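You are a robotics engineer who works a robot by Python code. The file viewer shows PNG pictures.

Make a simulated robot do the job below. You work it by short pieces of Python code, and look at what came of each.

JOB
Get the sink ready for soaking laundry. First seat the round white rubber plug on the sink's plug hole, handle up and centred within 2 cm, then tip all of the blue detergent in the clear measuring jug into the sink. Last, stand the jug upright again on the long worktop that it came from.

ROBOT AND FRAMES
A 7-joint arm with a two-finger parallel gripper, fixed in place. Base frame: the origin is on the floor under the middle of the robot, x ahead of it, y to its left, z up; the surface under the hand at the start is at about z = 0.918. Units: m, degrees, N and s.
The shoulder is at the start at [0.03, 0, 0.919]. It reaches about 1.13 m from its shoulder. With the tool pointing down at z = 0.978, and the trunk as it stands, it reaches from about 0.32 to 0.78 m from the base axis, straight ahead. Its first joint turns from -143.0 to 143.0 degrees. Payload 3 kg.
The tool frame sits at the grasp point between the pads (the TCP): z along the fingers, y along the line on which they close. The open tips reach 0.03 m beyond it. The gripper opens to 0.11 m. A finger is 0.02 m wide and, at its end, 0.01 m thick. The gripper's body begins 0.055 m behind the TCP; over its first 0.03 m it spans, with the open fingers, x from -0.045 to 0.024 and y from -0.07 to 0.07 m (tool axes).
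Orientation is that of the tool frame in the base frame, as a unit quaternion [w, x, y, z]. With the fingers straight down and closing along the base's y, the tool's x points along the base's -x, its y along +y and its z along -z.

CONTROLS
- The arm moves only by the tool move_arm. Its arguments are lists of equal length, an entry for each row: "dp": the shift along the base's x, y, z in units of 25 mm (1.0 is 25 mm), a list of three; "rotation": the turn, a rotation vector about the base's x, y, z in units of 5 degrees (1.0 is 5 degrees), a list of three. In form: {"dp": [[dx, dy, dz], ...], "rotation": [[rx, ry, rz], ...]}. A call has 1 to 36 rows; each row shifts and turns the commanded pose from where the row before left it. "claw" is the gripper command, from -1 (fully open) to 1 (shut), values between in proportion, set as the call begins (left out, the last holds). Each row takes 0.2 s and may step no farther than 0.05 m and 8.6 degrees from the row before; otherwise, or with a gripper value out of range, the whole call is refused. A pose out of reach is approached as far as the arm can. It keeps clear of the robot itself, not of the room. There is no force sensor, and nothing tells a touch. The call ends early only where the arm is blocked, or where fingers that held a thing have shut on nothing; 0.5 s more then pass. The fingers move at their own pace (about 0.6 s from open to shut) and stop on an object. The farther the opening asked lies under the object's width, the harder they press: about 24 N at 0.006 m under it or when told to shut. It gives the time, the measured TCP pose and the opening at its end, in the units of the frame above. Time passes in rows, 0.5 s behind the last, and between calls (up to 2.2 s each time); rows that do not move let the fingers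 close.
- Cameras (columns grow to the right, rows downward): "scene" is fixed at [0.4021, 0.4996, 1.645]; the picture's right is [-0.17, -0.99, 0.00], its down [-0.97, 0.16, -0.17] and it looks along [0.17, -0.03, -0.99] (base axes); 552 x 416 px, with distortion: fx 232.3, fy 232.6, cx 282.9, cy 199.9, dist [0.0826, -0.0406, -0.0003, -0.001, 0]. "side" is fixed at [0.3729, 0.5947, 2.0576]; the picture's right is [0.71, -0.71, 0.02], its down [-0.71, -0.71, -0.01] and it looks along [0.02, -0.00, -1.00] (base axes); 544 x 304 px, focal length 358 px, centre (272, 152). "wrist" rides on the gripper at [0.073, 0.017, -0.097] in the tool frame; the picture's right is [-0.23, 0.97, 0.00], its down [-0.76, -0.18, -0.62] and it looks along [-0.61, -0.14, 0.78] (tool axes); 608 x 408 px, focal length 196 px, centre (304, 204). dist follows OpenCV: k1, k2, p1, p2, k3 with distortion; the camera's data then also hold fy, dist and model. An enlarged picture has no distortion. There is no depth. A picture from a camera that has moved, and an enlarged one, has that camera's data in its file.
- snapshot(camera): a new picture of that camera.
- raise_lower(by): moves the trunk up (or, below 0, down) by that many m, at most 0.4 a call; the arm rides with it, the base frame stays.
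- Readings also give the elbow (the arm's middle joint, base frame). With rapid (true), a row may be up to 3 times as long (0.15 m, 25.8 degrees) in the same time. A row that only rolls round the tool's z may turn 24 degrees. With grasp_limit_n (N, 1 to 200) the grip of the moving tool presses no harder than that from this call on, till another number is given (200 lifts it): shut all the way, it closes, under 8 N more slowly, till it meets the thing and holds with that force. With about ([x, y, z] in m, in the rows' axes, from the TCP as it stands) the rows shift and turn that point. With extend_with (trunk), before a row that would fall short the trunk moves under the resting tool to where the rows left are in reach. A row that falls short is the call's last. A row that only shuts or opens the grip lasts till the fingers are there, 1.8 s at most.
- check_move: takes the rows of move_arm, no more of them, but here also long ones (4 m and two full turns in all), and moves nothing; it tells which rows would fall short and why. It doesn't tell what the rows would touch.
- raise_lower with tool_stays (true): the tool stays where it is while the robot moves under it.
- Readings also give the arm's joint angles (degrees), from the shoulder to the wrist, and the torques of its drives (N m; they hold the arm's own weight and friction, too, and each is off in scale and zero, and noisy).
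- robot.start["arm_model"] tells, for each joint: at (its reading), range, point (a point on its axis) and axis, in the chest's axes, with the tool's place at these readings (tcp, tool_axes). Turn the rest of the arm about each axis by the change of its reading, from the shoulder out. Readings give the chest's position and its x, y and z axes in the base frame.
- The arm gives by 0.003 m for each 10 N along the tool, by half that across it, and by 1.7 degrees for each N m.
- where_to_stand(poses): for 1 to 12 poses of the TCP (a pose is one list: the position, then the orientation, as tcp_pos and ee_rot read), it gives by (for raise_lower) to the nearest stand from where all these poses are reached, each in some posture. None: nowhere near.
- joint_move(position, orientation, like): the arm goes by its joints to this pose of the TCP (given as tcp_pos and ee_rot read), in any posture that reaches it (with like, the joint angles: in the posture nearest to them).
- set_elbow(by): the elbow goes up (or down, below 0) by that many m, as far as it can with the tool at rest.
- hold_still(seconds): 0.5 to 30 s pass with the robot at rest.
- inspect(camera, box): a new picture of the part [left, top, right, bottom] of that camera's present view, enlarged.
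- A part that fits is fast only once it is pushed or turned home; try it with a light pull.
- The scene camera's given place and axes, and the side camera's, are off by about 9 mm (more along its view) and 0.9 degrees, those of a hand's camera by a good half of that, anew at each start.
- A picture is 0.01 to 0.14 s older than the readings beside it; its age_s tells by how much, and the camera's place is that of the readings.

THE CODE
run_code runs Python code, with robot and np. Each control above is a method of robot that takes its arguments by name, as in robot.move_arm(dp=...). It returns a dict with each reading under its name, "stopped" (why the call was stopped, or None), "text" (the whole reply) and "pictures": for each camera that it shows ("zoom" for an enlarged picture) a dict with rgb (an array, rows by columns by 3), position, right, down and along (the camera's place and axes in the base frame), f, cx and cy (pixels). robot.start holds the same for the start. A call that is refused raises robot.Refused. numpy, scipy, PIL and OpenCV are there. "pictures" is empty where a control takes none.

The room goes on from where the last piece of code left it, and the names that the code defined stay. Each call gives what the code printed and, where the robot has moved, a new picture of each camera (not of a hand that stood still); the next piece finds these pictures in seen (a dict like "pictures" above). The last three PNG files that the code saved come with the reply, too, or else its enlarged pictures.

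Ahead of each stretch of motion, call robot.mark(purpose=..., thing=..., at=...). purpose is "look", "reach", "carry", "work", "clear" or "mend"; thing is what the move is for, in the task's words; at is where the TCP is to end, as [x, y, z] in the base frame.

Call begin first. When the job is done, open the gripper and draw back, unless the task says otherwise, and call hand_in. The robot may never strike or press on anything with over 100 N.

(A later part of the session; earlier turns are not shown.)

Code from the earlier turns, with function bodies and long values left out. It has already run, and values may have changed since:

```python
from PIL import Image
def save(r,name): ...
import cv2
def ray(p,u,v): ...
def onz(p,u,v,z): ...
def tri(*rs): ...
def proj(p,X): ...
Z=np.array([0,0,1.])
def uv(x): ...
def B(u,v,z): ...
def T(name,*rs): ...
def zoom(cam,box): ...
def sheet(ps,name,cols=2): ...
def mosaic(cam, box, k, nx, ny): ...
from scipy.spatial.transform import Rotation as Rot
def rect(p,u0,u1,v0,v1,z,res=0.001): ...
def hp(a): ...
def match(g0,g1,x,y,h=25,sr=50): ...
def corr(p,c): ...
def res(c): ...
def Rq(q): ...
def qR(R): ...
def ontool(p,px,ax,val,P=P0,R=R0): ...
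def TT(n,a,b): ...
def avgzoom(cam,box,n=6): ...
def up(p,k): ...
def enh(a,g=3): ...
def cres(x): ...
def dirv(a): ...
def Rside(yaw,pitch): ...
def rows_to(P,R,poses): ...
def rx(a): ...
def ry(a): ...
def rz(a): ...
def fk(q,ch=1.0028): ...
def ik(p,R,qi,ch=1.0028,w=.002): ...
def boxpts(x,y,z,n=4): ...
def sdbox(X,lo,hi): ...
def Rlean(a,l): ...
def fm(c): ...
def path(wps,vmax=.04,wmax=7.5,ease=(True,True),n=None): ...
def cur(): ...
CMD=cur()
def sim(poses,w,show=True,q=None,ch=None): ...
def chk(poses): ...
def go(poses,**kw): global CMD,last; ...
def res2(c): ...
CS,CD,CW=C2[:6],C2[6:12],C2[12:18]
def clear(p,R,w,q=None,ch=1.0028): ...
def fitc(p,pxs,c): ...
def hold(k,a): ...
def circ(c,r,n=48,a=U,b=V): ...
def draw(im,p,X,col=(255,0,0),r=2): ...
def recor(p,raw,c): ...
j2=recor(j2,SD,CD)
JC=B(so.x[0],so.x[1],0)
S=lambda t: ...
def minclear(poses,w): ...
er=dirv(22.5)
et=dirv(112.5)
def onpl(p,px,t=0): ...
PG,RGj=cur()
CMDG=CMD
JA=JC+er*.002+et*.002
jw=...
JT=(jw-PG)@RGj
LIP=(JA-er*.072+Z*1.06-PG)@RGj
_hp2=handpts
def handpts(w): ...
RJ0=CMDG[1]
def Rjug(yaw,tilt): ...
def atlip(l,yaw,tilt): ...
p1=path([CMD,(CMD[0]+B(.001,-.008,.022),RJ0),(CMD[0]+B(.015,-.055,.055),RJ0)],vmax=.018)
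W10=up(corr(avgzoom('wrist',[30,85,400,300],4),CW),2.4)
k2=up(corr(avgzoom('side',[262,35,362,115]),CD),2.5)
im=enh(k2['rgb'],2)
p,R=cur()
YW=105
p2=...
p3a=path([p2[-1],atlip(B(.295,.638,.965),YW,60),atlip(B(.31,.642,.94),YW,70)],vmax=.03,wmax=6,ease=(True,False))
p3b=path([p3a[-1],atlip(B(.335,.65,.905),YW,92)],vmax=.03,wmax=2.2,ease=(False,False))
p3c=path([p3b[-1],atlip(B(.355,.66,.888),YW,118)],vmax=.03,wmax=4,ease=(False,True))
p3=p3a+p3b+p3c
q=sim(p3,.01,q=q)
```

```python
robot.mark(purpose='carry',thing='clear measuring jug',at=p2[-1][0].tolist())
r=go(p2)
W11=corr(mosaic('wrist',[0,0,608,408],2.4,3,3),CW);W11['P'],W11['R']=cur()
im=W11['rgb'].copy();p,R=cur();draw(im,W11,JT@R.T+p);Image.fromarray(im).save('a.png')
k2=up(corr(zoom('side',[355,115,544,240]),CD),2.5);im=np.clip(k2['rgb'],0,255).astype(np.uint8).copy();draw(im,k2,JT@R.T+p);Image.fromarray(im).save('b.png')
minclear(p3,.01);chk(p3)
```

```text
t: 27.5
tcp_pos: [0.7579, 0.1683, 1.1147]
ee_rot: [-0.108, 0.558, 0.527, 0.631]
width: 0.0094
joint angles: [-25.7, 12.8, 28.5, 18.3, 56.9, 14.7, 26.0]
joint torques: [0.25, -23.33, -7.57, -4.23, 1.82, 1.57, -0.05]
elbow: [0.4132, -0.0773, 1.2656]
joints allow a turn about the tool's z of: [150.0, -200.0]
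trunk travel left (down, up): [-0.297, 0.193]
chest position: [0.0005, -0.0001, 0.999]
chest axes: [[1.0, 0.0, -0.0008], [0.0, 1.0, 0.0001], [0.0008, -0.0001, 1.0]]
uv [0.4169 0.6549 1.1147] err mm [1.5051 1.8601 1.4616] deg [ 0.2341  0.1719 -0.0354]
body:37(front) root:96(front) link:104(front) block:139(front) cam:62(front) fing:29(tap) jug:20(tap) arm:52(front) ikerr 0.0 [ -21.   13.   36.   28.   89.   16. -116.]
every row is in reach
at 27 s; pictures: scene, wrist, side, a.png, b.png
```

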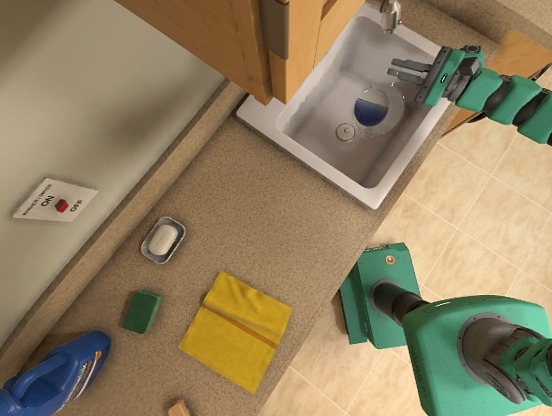

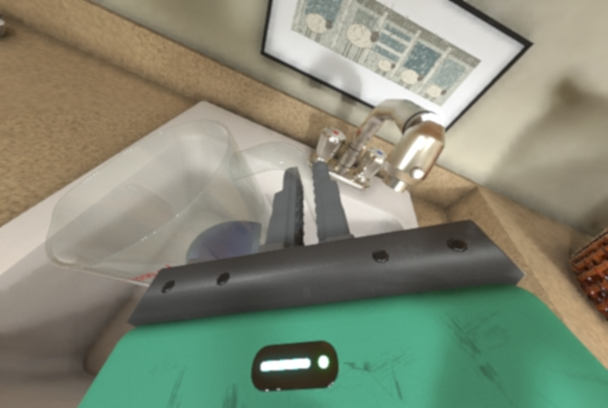

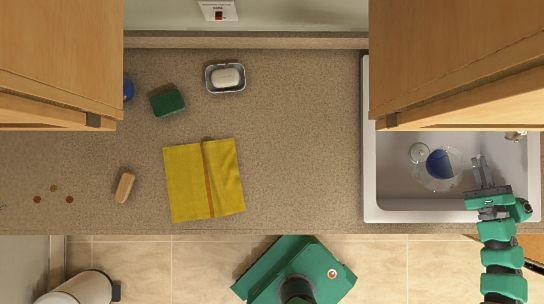

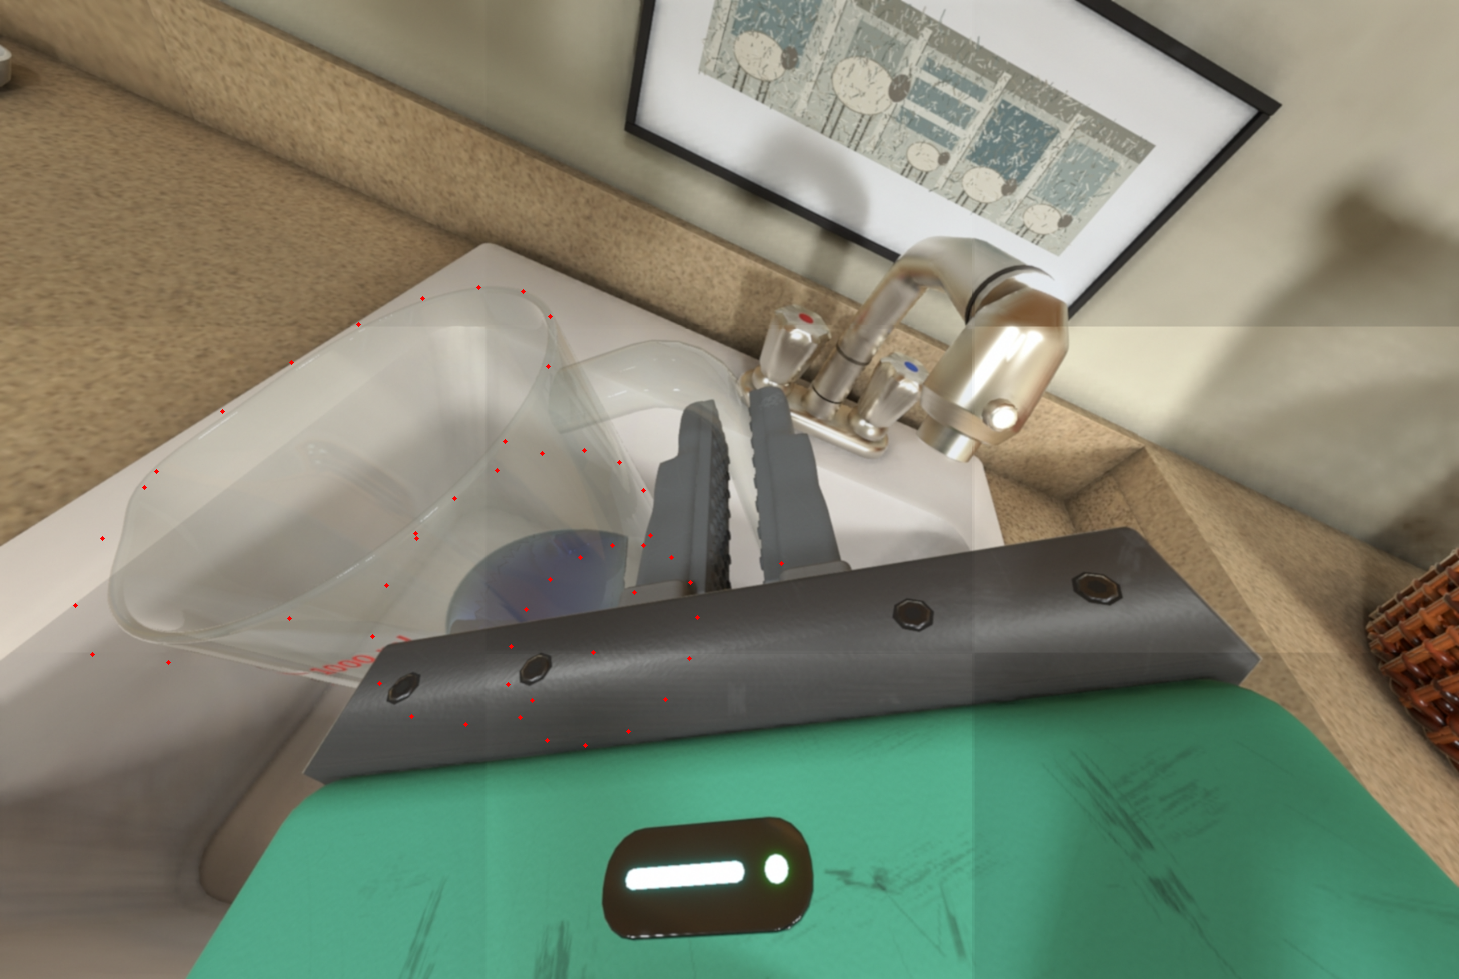

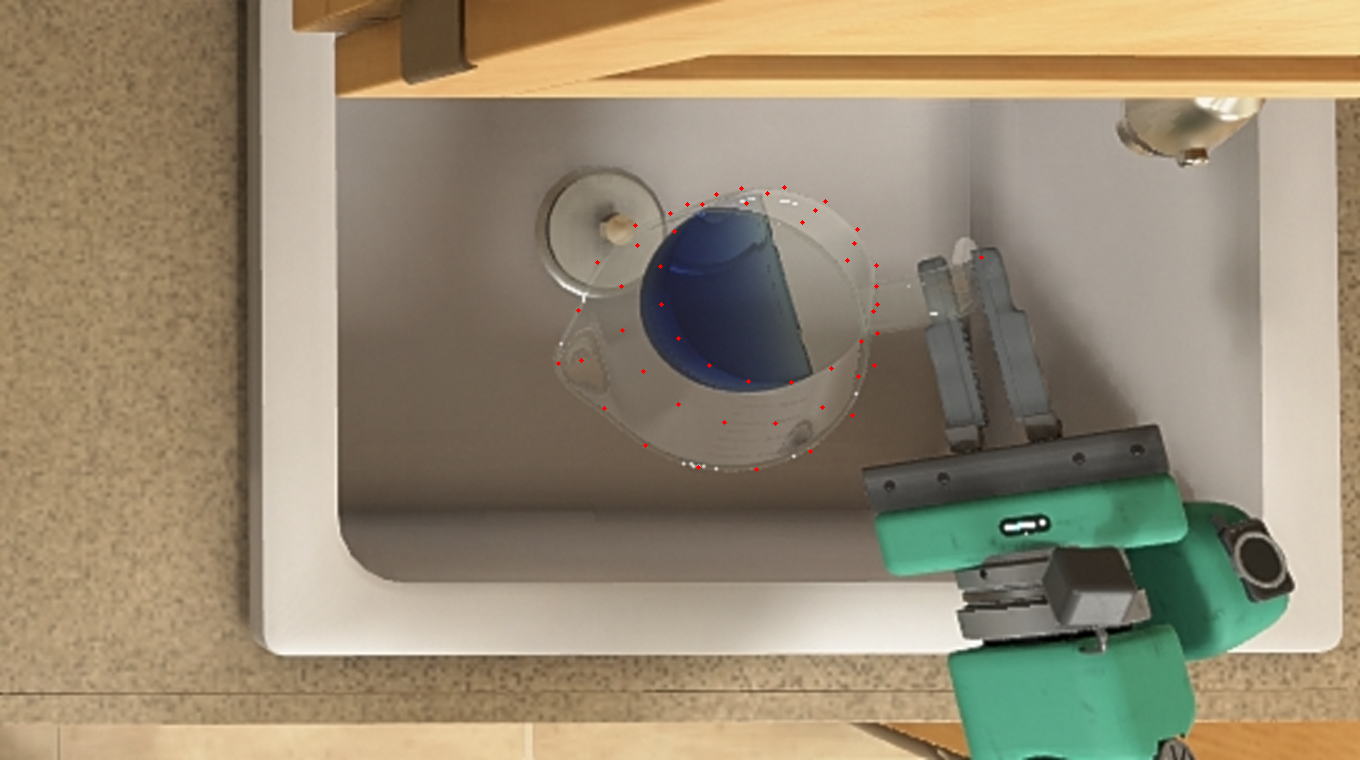

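```python
robot.mark(purpose='work',thing='blue detergent in the clear measuring jug',at=p3[-1][0].tolist())
r=go(p3)
def views():
    p,R=cur()
    w=up(corr(avgzoom('wrist',[10,85,380,330],2),CW),2);Image.fromarray(np.clip(w['rgb'],0,255).astype(np.uint8)).save('a.png')
    k=up(corr(zoom('side',[355,115,510,230]),CD),2.5);Image.fromarray(np.clip(k['rgb'],0,255).astype(np.uint8)).save('b.png')
    k=up(corr(zoom('scene',[275,50,445,200]),CS),2.2);Image.fromarray(np.clip(k['rgb'],0,255).astype(np.uint8)).save('c.png')
views()
```

```text
t: 33.2
tcp_pos: [0.6663, 0.2242, 1.0538]
ee_rot: [0.407, 0.094, 0.666, 0.618]
width: 0.0091
joint angles: [-16.1, 14.1, 28.8, 28.8, 99.4, 18.9, -117.1]
joint torques: [0.93, -22.25, -2.43, -0.31, -0.19, 2.33, -0.25]
elbow: [0.3995, -0.0849, 1.1983]
joints allow a turn about the tool's z of: [290.0, -50.0]
trunk travel left (down, up): [-0.297, 0.193]
chest position: [0.0006, 0.0005, 1.0039]
chest axes: [[1.0, 0.0, -0.0008], [0.0, 1.0, 0.0], [0.0008, 0.0, 1.0]]
uv [0.3126 0.6297 1.0538] err mm [-0.3453  0.0583  0.6511] deg [ 0.2477  0.344  -0.1203]
at 33 s; pictures: scene, wrist, side, a.png, b.png, c.png
```

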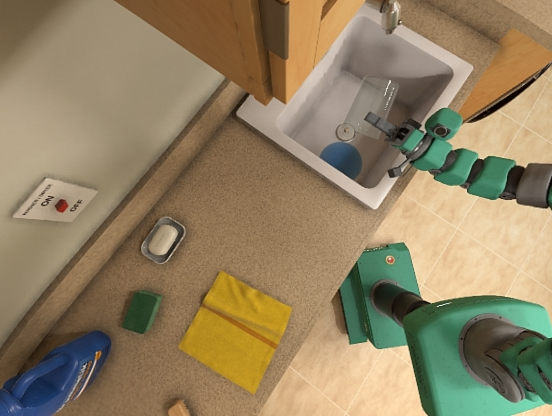

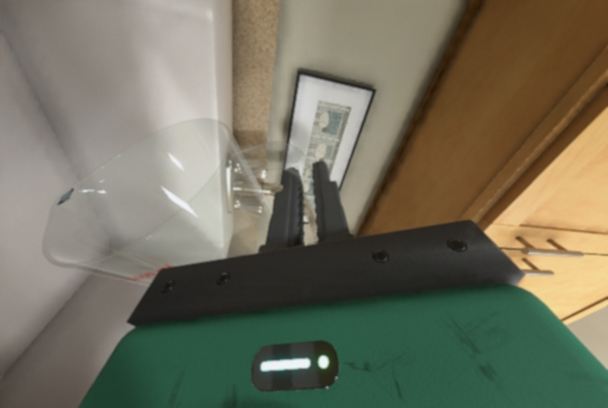

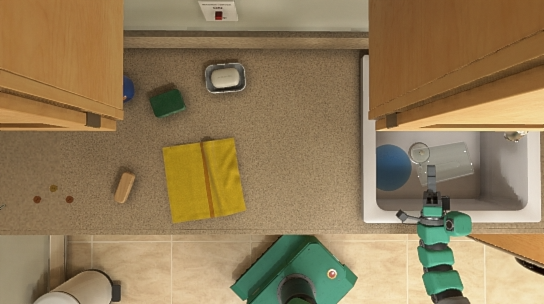

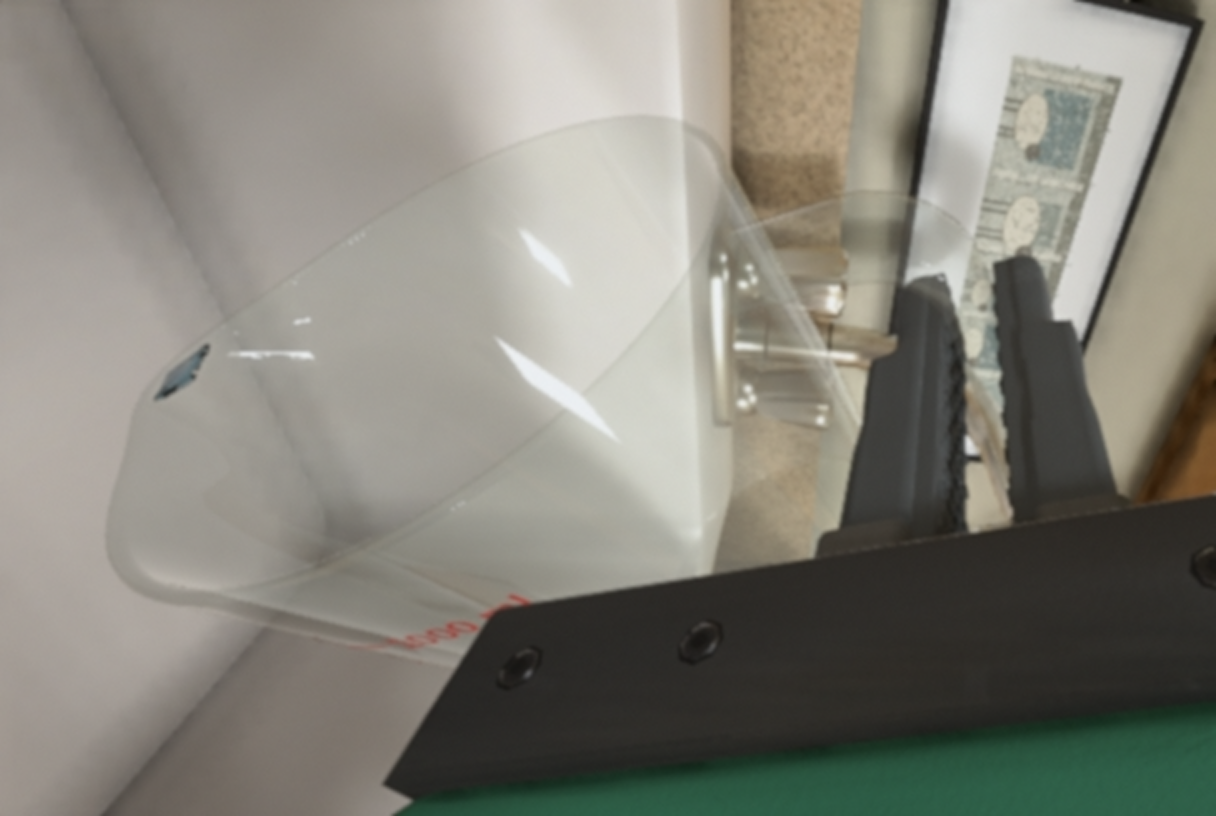

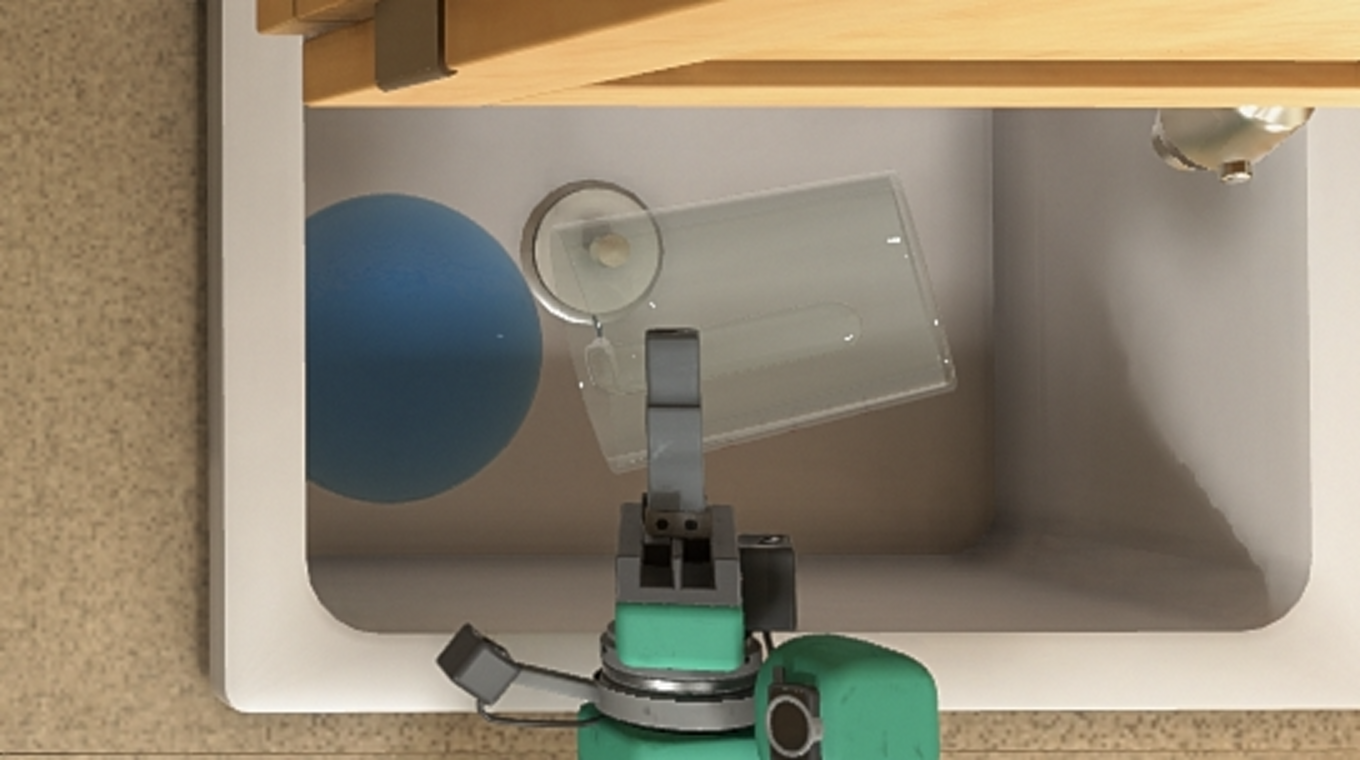

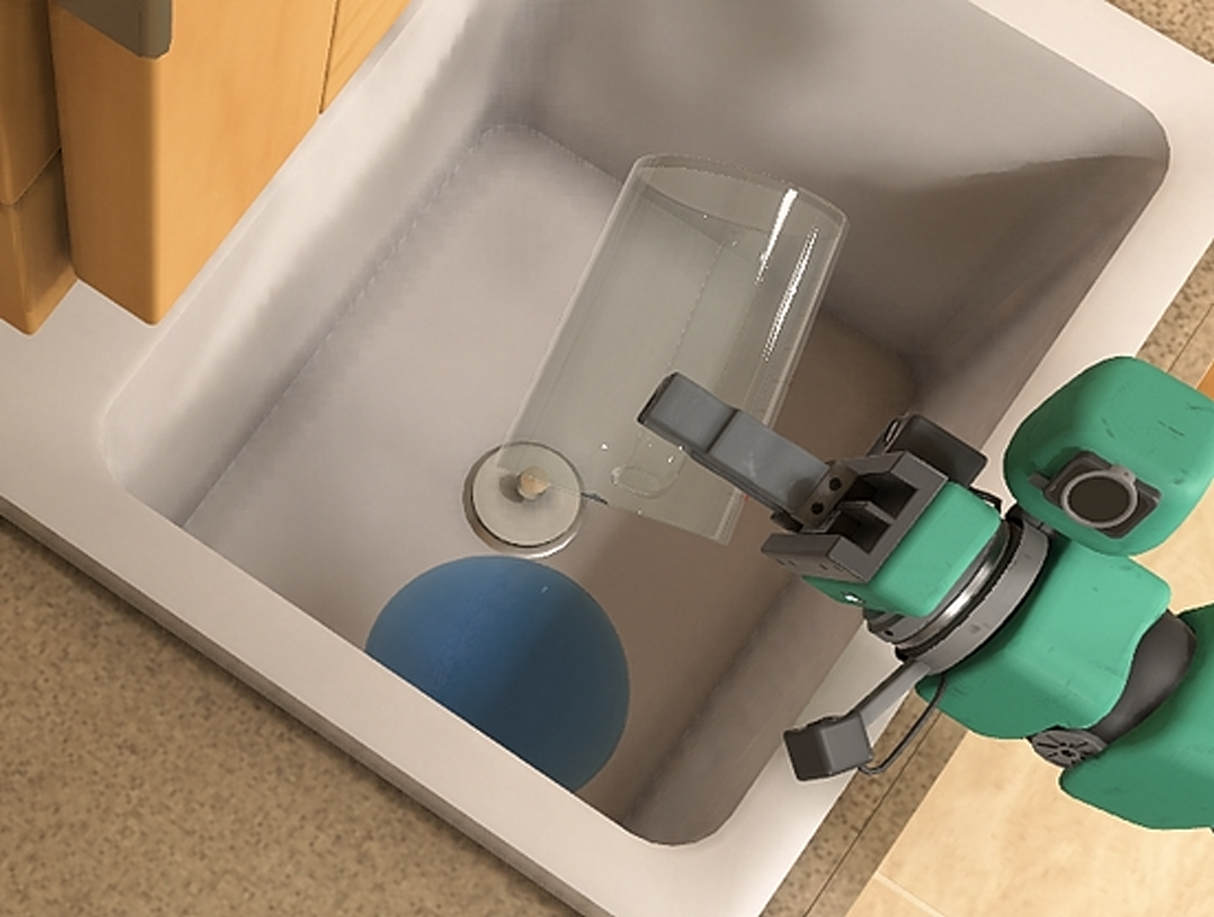

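```python
last=robot.hold_still(seconds=2);print(last['text'])
views()
```

```text
t: 35.2
tcp_pos: [0.6661, 0.2246, 1.0541]
ee_rot: [0.408, 0.094, 0.666, 0.618]
width: 0.0091
joint angles: [-16.2, 14.1, 28.9, 28.8, 99.4, 18.8, -117.1]
joint torques: [0.96, -21.78, -2.51, -1.43, -0.2, 2.48, -0.21]
elbow: [0.3995, -0.0849, 1.1983]
trunk travel left (down, up): [-0.297, 0.193]
chest position: [0.0006, 0.0005, 1.0039]
chest axes: [[1.0, 0.0, -0.0007], [0.0, 1.0, 0.0], [0.0007, 0.0, 1.0]]
at 35 s; pictures: scene, wrist, side, a.png, b.png, c.png
```

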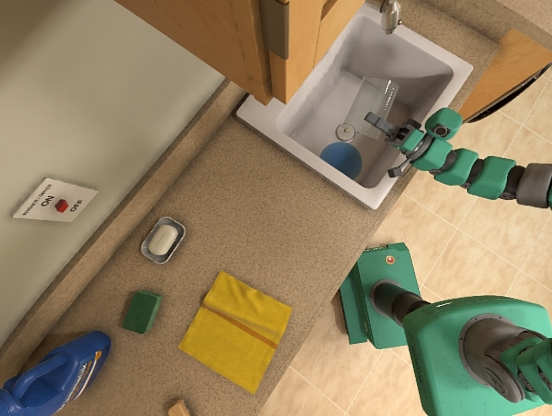

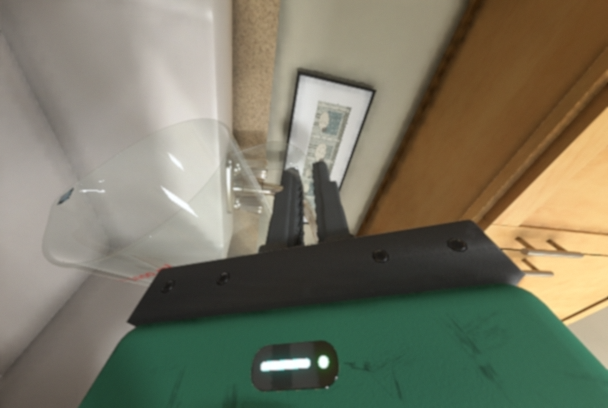

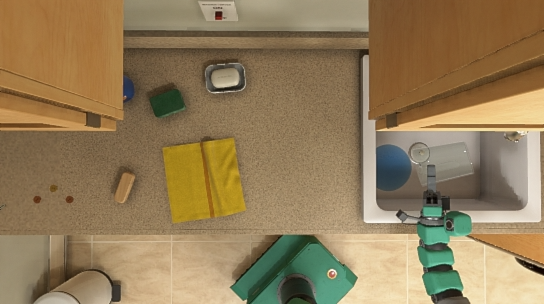

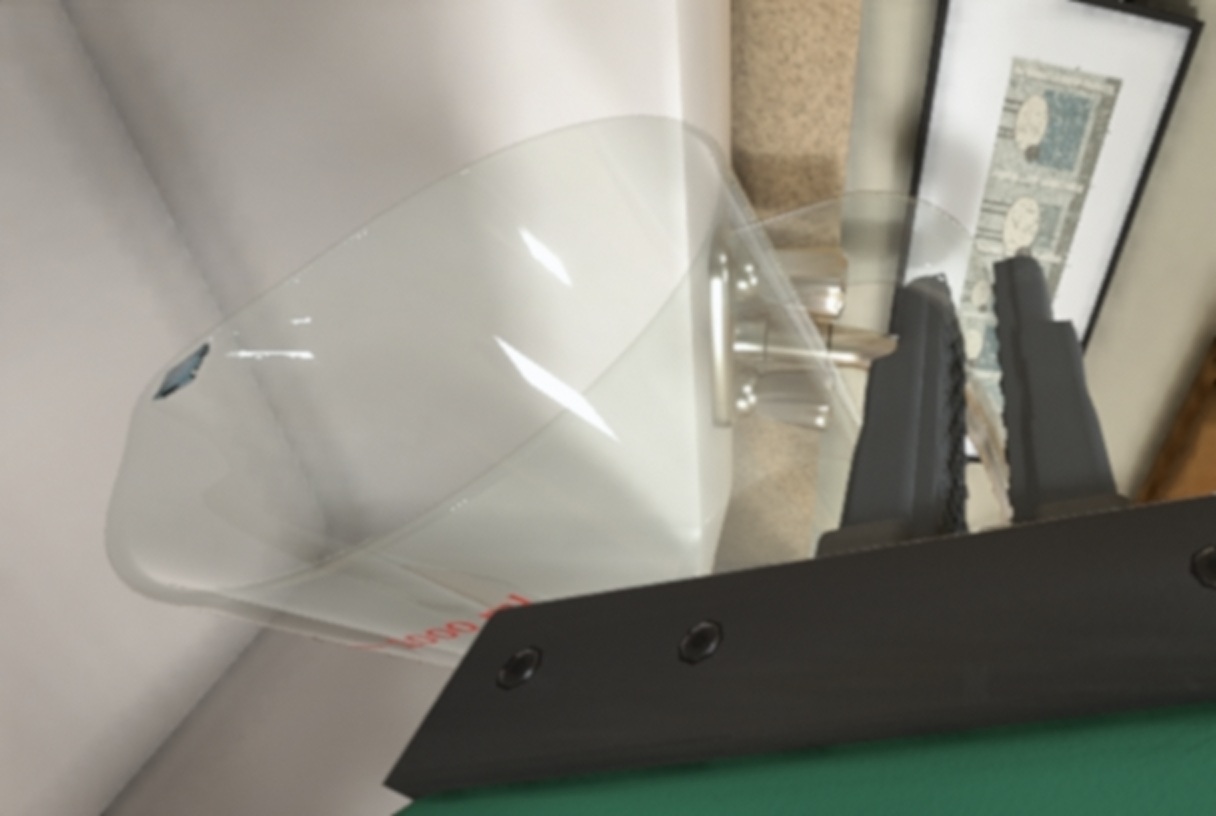

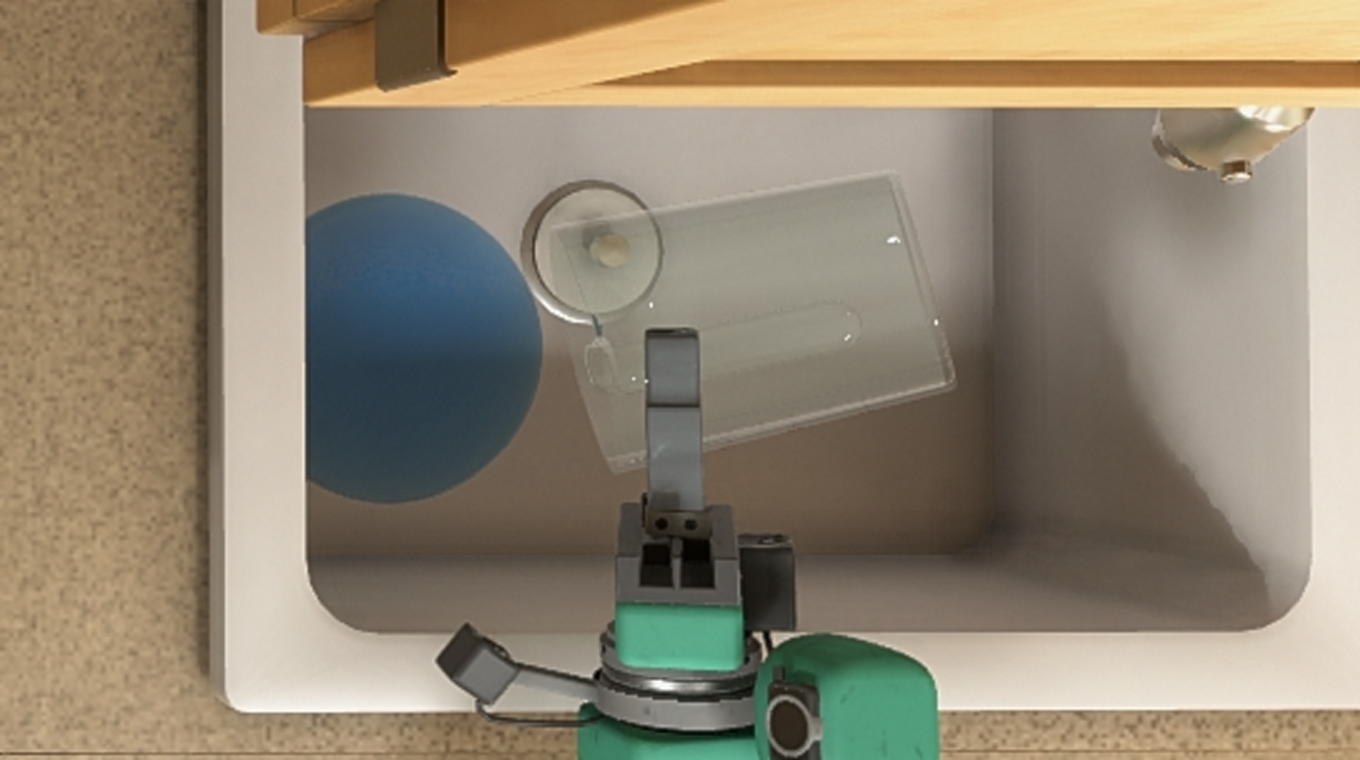

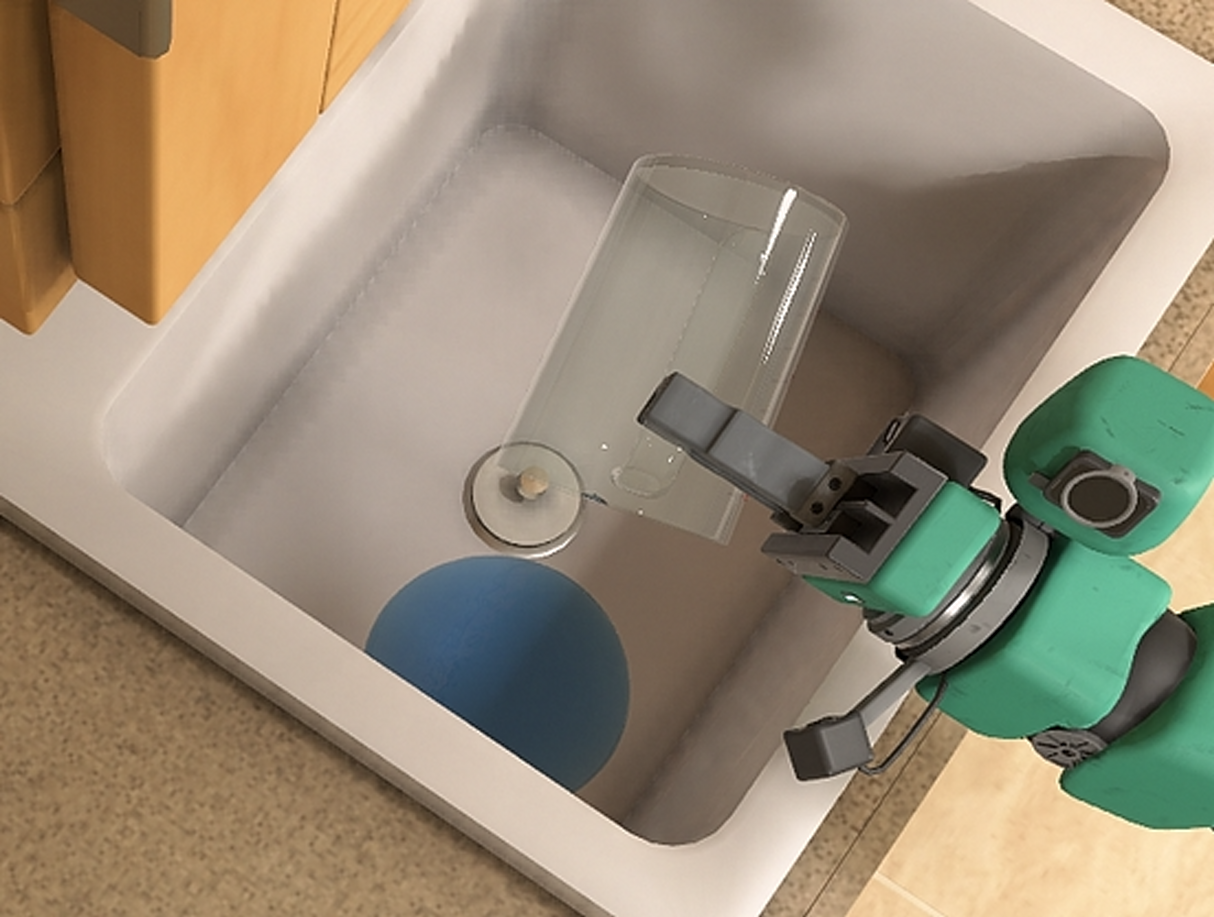

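```python
PP=CMDG[0]+B(-.003,-.03,0)
p4=path([CMD,(B(.35,.638,1.085),Rjug(YW,80)),(B(.365,.65,1.11),Rjug(YW,42)),(B(.31,.69,1.115),Rjug(107,8)),(B(.14,.81,1.105),Rjug(111,0)),(PP+B(.022,-.03,.05),RJ0),(PP+Z*.015,RJ0)],vmax=.038,wmax=7.5)
print(len(p4));q=sim(p4,.01);chk(p4+[(PP,RJ0)])
```

```text
28
0 [0.316 0.63  1.056] [ -16.   14.   29.   29.   99.   19. -114.] 0.0 body:40(front) root:98(front) link:112(front) block:146(front) cam:69(front) fing:107(tap) jug:23(tap) arm:56(front)
1 [0.323 0.631 1.06 ] [ -16.   14.   28.   28.  100.   18. -107.] 0.0 body:46(front) root:102(front) link:114(front) block:148(front) cam:83(front) fing:102(tap) jug:27(tap) arm:64(front)
2 [0.331 0.633 1.067] [-16.  13.  28.  28. 100.  17. -98.] 0.0 body:57(front) root:108(front) link:117(front) block:151(front) cam:102(front) fing:95(tap) jug:33(tap) arm:74(front)
3 [0.338 0.634 1.073] [-16.  13.  27.  28. 100.  17. -88.] 0.0 body:68(front) root:114(front) link:120(front) block:153(front) cam:122(front) fing:89(tap) jug:40(tap) arm:85(front)
4 [0.345 0.636 1.079] [-16.  13.  26.  27. 100.  16. -77.] 0.0 body:77(front) root:119(front) link:120(front) block:155(front) cam:141(front) fing:82(tap) jug:47(tap) arm:96(front)
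5 [0.35  0.638 1.085] [-15.  12.  25.  27.  99.  15. -67.] 0.0 body:84(front) root:122(front) link:117(front) block:154(front) cam:160(front) fing:75(tap) jug:44(tap) arm:106(front)
6 [0.354 0.64  1.091] [-15.  12.  24.  26.  98.  15. -55.] 0.0 body:92(front) root:126(front) link:115(front) block:154(front) cam:179(front) fing:69(tap) jug:42(tap) arm:115(front)
7 [0.358 0.642 1.097] [-15.  12.  22.  26.  96.  14. -44.] 0.0 body:101(front) root:130(tap) link:113(front) block:154(front) cam:196(tap) fing:64(tap) jug:41(tap) arm:125(front)
8 [0.362 0.644 1.102] [-14.  12.  21.  25.  94.  14. -31.] 0.0 body:110(front) root:127(tap) link:111(front) block:153(front) cam:186(tap) fing:59(tap) jug:40(tap) arm:133(front)
9 [0.364 0.646 1.107] [-14.  12.  19.  25.  92.  14. -19.] 0.0 body:113(tap) root:125(tap) link:110(front) block:151(front) cam:175(tap) fing:55(tap) jug:40(tap) arm:141(front)
10 [0.365 0.649 1.11 ] [-13.  12.  18.  24.  90.  15.  -7.] 0.0 body:108(tap) root:122(tap) link:107(front) block:145(front) cam:164(tap) fing:53(tap) jug:41(tap) arm:146(front)
11 [0.363 0.654 1.111] [-12.  12.  16.  24.  88.  15.   4.] 0.0 body:102(tap) root:118(tap) link:104(front) block:137(front) cam:153(tap) fing:53(tap) jug:43(tap) arm:147(tap)
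12 [0.355 0.66  1.113] [-12.  12.  15.  24.  87.  15.  15.] 0.0 body:94(tap) root:113(tap) link:103(front) block:131(front) cam:142(tap) fing:57(tap) jug:51(tap) arm:141(tap)
13 [0.343 0.668 1.114] [-13.  13.  14.  23.  86.  16.  25.] 0.0 body:85(tap) root:108(tap) link:103(front) block:125(tap) cam:130(tap) fing:68(tap) jug:55(left) arm:135(tap)
14 [0.326 0.679 1.115] [-14.  13.  13.  23.  86.  16.  34.] 0.0 body:76(tap) root:105(tap) link:105(front) block:112(tap) cam:119(tap) fing:84(tap) jug:38(left) arm:128(tap)
15 [0.302 0.696 1.115] [-16.  13.  12.  23.  87.  16.  43.] 0.0 body:71(tap) root:107(tap) link:109(front) block:94(tap) cam:108(tap) fing:109(tap) jug:49(left) arm:120(tap)
16 [0.27  0.717 1.114] [-19.  13.  12.  22.  89.  16.  46.] 0.0 body:84(tap) root:121(tap) link:112(front) block:77(tap) cam:110(tap) fing:127(tap) jug:57(left) arm:120(tap)
17 [0.239 0.737 1.112] [-22.  13.  12.  22.  91.  15.  47.] 0.0 body:106(tap) root:143(tap) link:118(front) block:78(tap) cam:122(tap) fing:141(taph) jug:60(left) arm:129(tap)
18 [0.208 0.758 1.111] [-26.  14.  11.  22.  94.  15.  47.] 0.0 body:127(tap) root:138(left) link:109(left) block:94(tap) cam:144(tap) fing:146(taph) jug:60(left) arm:145(tap)
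19 [0.177 0.78  1.108] [-30.  14.  11.  21.  96.  14.  47.] 0.0 body:151(tap) root:134(left) link:97(left) block:113(left) cam:149(cab) fing:148(left) jug:61(left) arm:154(left)
20 [0.147 0.804 1.106] [-33.  15.  10.  20.  99.  14.  48.] 0.0 body:149(taph) root:130(left) link:92(left) block:95(left) cam:150(cab) fing:145(left) jug:74(left) arm:149(left)
21 [0.12  0.829 1.102] [-36.  16.  10.  19. 100.  13.  50.] 0.0 body:145(left) root:127(left) link:88(left) block:84(left) cam:153(cab) fing:144(left) jug:77(counterL) arm:145(left)
22 [0.094 0.856 1.098] [-38.  17.   8.  18. 101.  13.  54.] 0.0 body:140(left) root:123(left) link:83(left) block:77(left) cam:158(cab) fing:147(left) jug:72(counterL) arm:141(left)
23 [0.069 0.884 1.091] [-40.  19.   7.  16. 101.  12.  58.] 0.0 body:134(left) root:121(left) link:78(left) block:71(left) cam:165(cab) fing:128(splash) jug:66(counterL) arm:137(left)
24 [0.045 0.912 1.082] [-40.  20.   5.  14. 100.  12.  64.] 0.0 body:128(back) root:121(left) link:77(left) block:63(left) cam:174(cab) fing:99(splash) jug:57(counterL) arm:134(left)
25 [0.024 0.939 1.067] [-41.  22.   4.  11.  98.  11.  70.] 0.0 body:121(left) root:118(counterL) link:75(left) block:60(left) cam:162(wall) fing:68(splash) jug:42(counterL) arm:128(left)
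26 [0.013 0.954 1.048] [-41.  24.   3.  10.  97.  11.  73.] 0.0 body:108(splash) root:99(counterL) link:60(counterL) block:48(left) cam:147(wall) fing:47(splash) jug:23(counterL) arm:114(left)
27 [0.008 0.961 1.038] [-41.  25.   2.   9.  97.  10.  75.] 0.0 body:99(splash) root:89(counterL) link:50(counterL) block:43(left) cam:140(wall) fing:38(splash) jug:13(counterL) arm:107(left)
every row is in reach
at 35 s; pictures: scene, wrist, side
```

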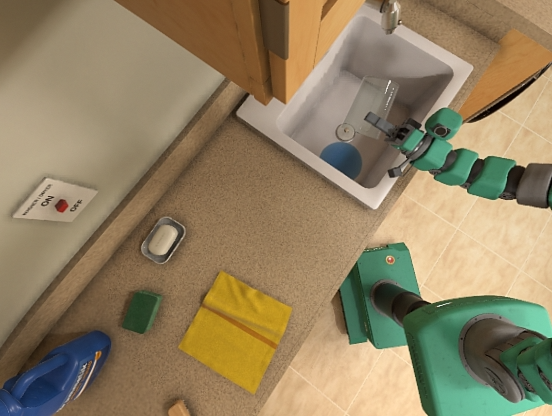

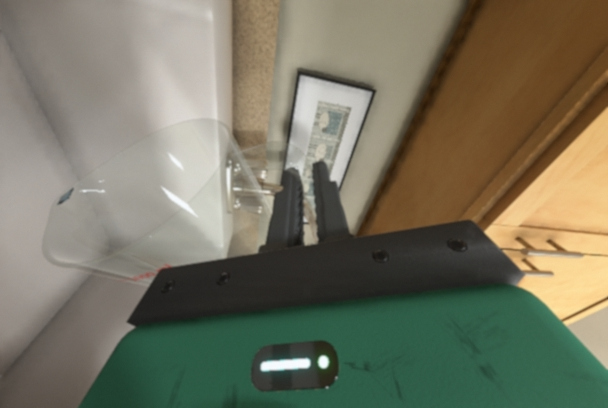

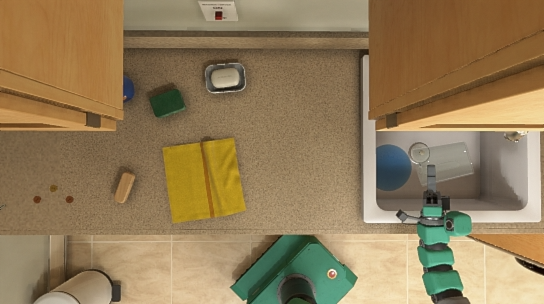

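```python
p5=p4+[(PP+Z*.008,RJ0),(PP+Z*.003,RJ0),(PP+Z*.0005,RJ0),(PP-Z*.0007,RJ0)]
robot.mark(purpose='carry',thing='clear measuring jug',at=PP.tolist())
r=go(p5)
W12=up(corr(avgzoom('wrist',[30,85,400,300],4),CW),2.4)
Image.fromarray(enh(W12['rgb'],2)).save('a.png')
k2=up(corr(avgzoom('scene',[155,115,265,215]),CS),2.3);im=enh(k2['rgb'],2);p,R=cur();draw(im,k2,JT@R.T+p);Image.fromarray(im).save('b.png')
```

```text
t: 41.7
tcp_pos: [0.685, 0.674, 1.0241]
ee_rot: [-0.363, 0.652, 0.427, 0.511]
width: 0.0091
joint angles: [-36.8, 25.1, -0.5, 8.8, 101.1, 10.2, 72.4]
joint torques: [1.01, -20.09, -0.37, -0.07, 0.57, 0.11, -0.25]
elbow: [0.4362, 0.3124, 1.1605]
joints allow a turn about the tool's z of: [100.0, -310.0]
trunk travel left (down, up): [-0.297, 0.193]
chest position: [0.0002, -0.0005, 1.0039]
chest axes: [[1.0, 0.0, -0.0007], [0.0, 1.0, 0.0], [0.0007, 0.0, 1.0]]
uv [0.0078 0.961  1.0241] err mm [-0.181   0.2427  1.514 ] deg [ 0.2542  0.3477 -0.0587]
at 42 s; pictures: scene, wrist, side, a.png, b.png
```

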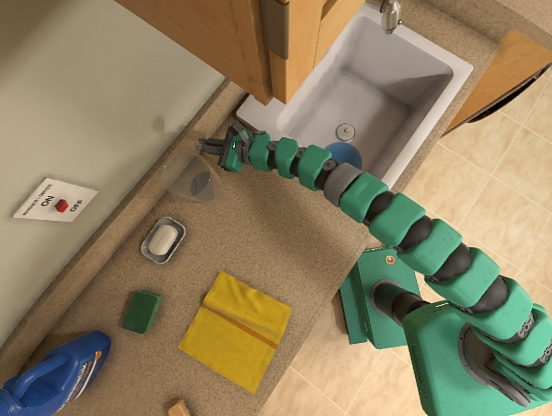

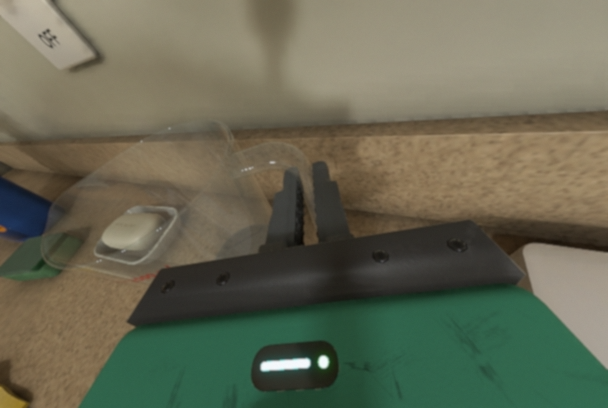

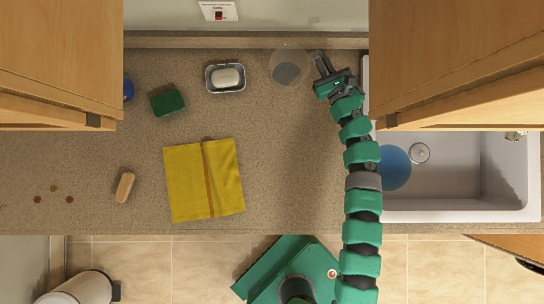

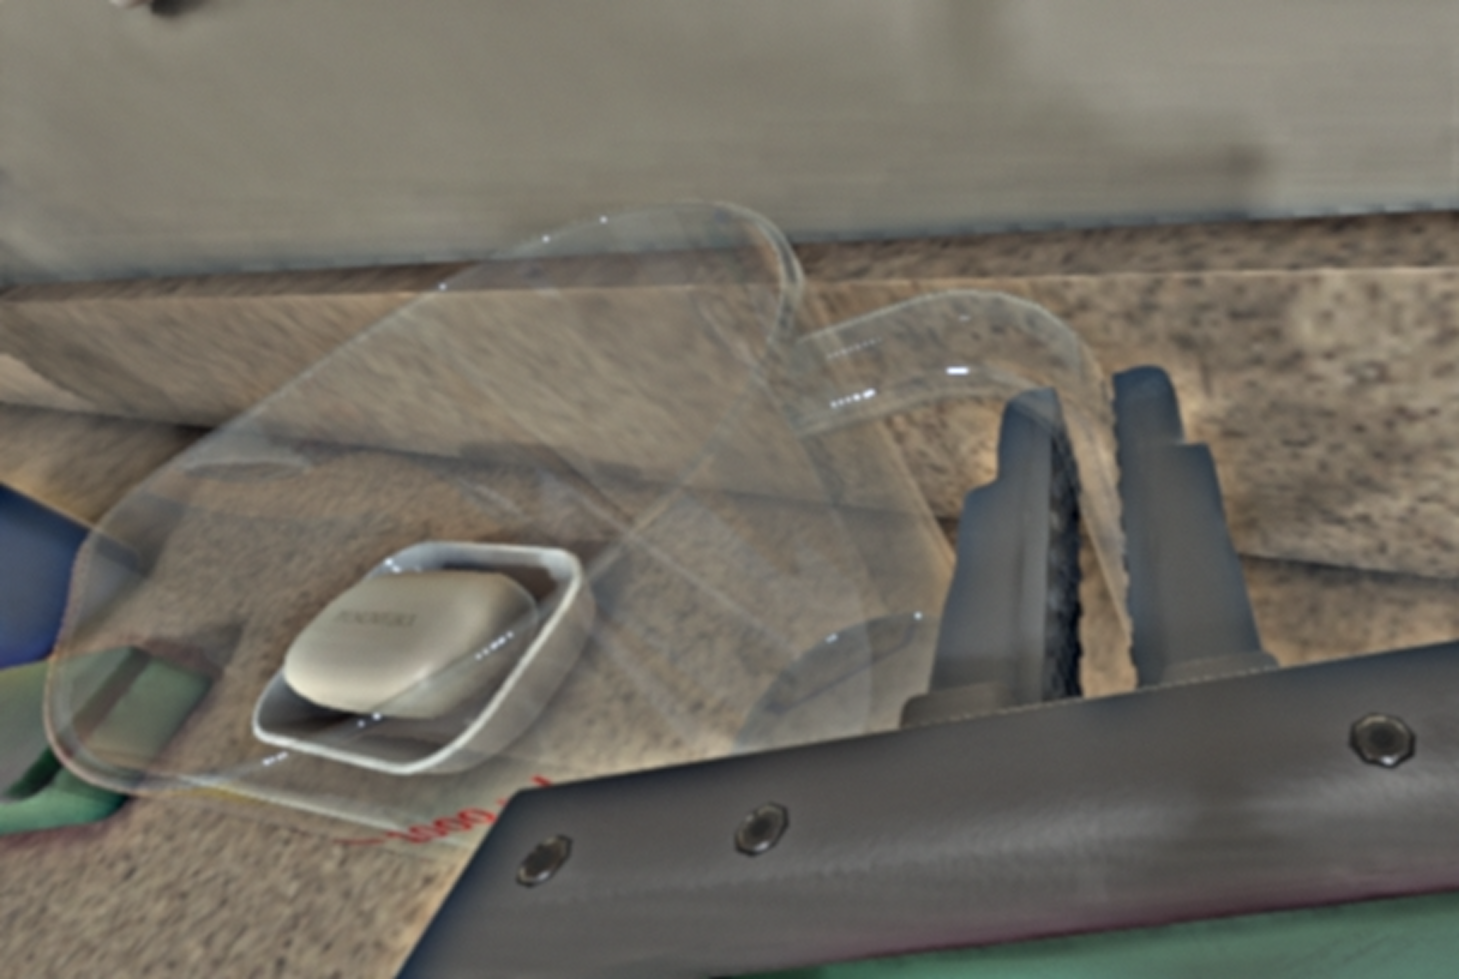

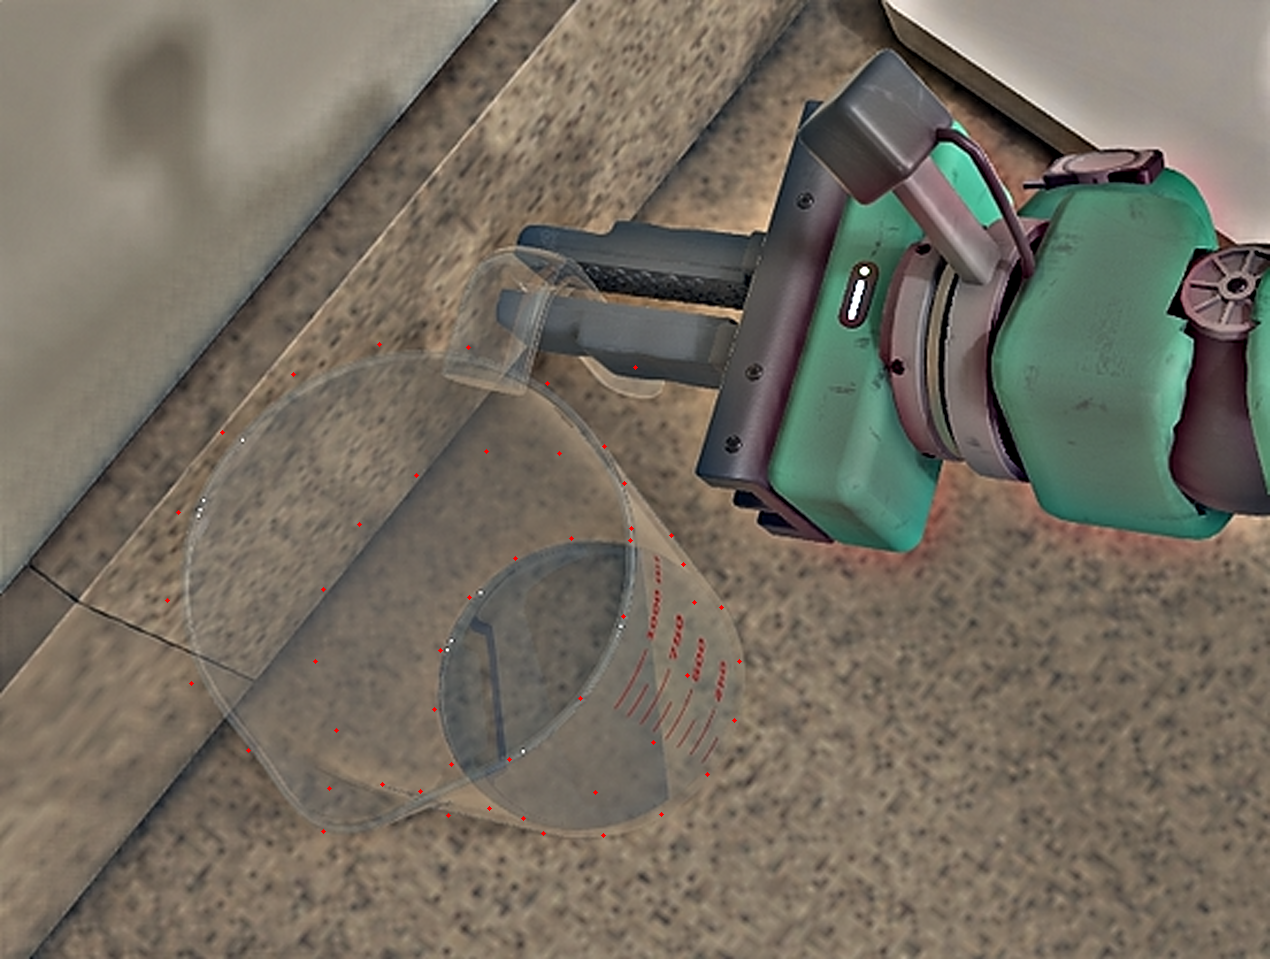

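```python
k3=up(corr(avgzoom('side',[262,38,330,93]),CD),3)
a=np.hstack([j2['rgb'][:,300:1100],k3['rgb'][:,300:1100]])
Image.fromarray(np.clip(a,0,255).astype(np.uint8)).save('a.png')
g=cv2.GaussianBlur(k3['rgb'],(0,0),10)
for y in range(380,860,40): print(y,[np.round(g[y,x,2]/g[y,x,0],2).item() for x in range(460,960,60)])
print('full', j2['rgb'][430:480,560:640].mean((0,1)))
```

```text
380 [0.6299999952316284, 0.6399999856948853, 0.6499999761581421, 0.6800000071525574, 0.6800000071525574, 0.6299999952316284, 0.6200000047683716, 0.6100000143051147, 0.6000000238418579]
420 [0.6299999952316284, 0.6499999761581421, 0.7799999713897705, 0.8399999737739563, 0.7900000214576721, 0.7599999904632568, 0.6200000047683716, 0.6000000238418579, 0.5899999737739563]
460 [0.6299999952316284, 0.7799999713897705, 0.7799999713897705, 0.8199999928474426, 0.7799999713897705, 0.7599999904632568, 0.7599999904632568, 0.6000000238418579, 0.5799999833106995]
500 [0.6899999976158142, 0.7799999713897705, 0.8100000023841858, 0.7900000214576721, 0.7799999713897705, 0.7400000095367432, 0.7300000190734863, 0.6200000047683716, 0.5899999737739563]
540 [0.7599999904632568, 0.7599999904632568, 0.800000011920929, 0.800000011920929, 0.75, 0.7400000095367432, 0.7200000286102295, 0.6899999976158142, 0.5799999833106995]
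580 [0.7400000095367432, 0.8100000023841858, 0.7900000214576721, 0.7799999713897705, 0.75, 0.75, 0.7400000095367432, 0.6899999976158142, 0.5799999833106995]
620 [0.8299999833106995, 0.7900000214576721, 0.7900000214576721, 0.75, 0.7599999904632568, 0.7599999904632568, 0.75, 0.6100000143051147, 0.5799999833106995]
660 [0.7900000214576721, 0.800000011920929, 0.7900000214576721, 0.7599999904632568, 0.7599999904632568, 0.7599999904632568, 0.6499999761581421, 0.6100000143051147, 0.5799999833106995]
700 [0.7599999904632568, 0.800000011920929, 0.7599999904632568, 0.7599999904632568, 0.7699999809265137, 0.7200000286102295, 0.6200000047683716, 0.6200000047683716, 0.6100000143051147]
740 [0.6600000262260437, 0.7599999904632568, 0.7599999904632568, 0.7599999904632568, 0.7599999904632568, 0.6299999952316284, 0.6299999952316284, 0.6399999856948853, 0.6100000143051147]
780 [0.6299999952316284, 0.6600000262260437, 0.699999988079071, 0.7599999904632568, 0.6600000262260437, 0.6299999952316284, 0.6700000166893005, 0.6299999952316284, 0.5899999737739563]
820 [0.6100000143051147, 0.6600000262260437, 0.6600000262260437, 0.6600000262260437, 0.6399999856948853, 0.6299999952316284, 0.6200000047683716, 0.6000000238418579, 0.5899999737739563]
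full [37.5149 39.0671 43.6183]
at 42 s; pictures: a.png
```

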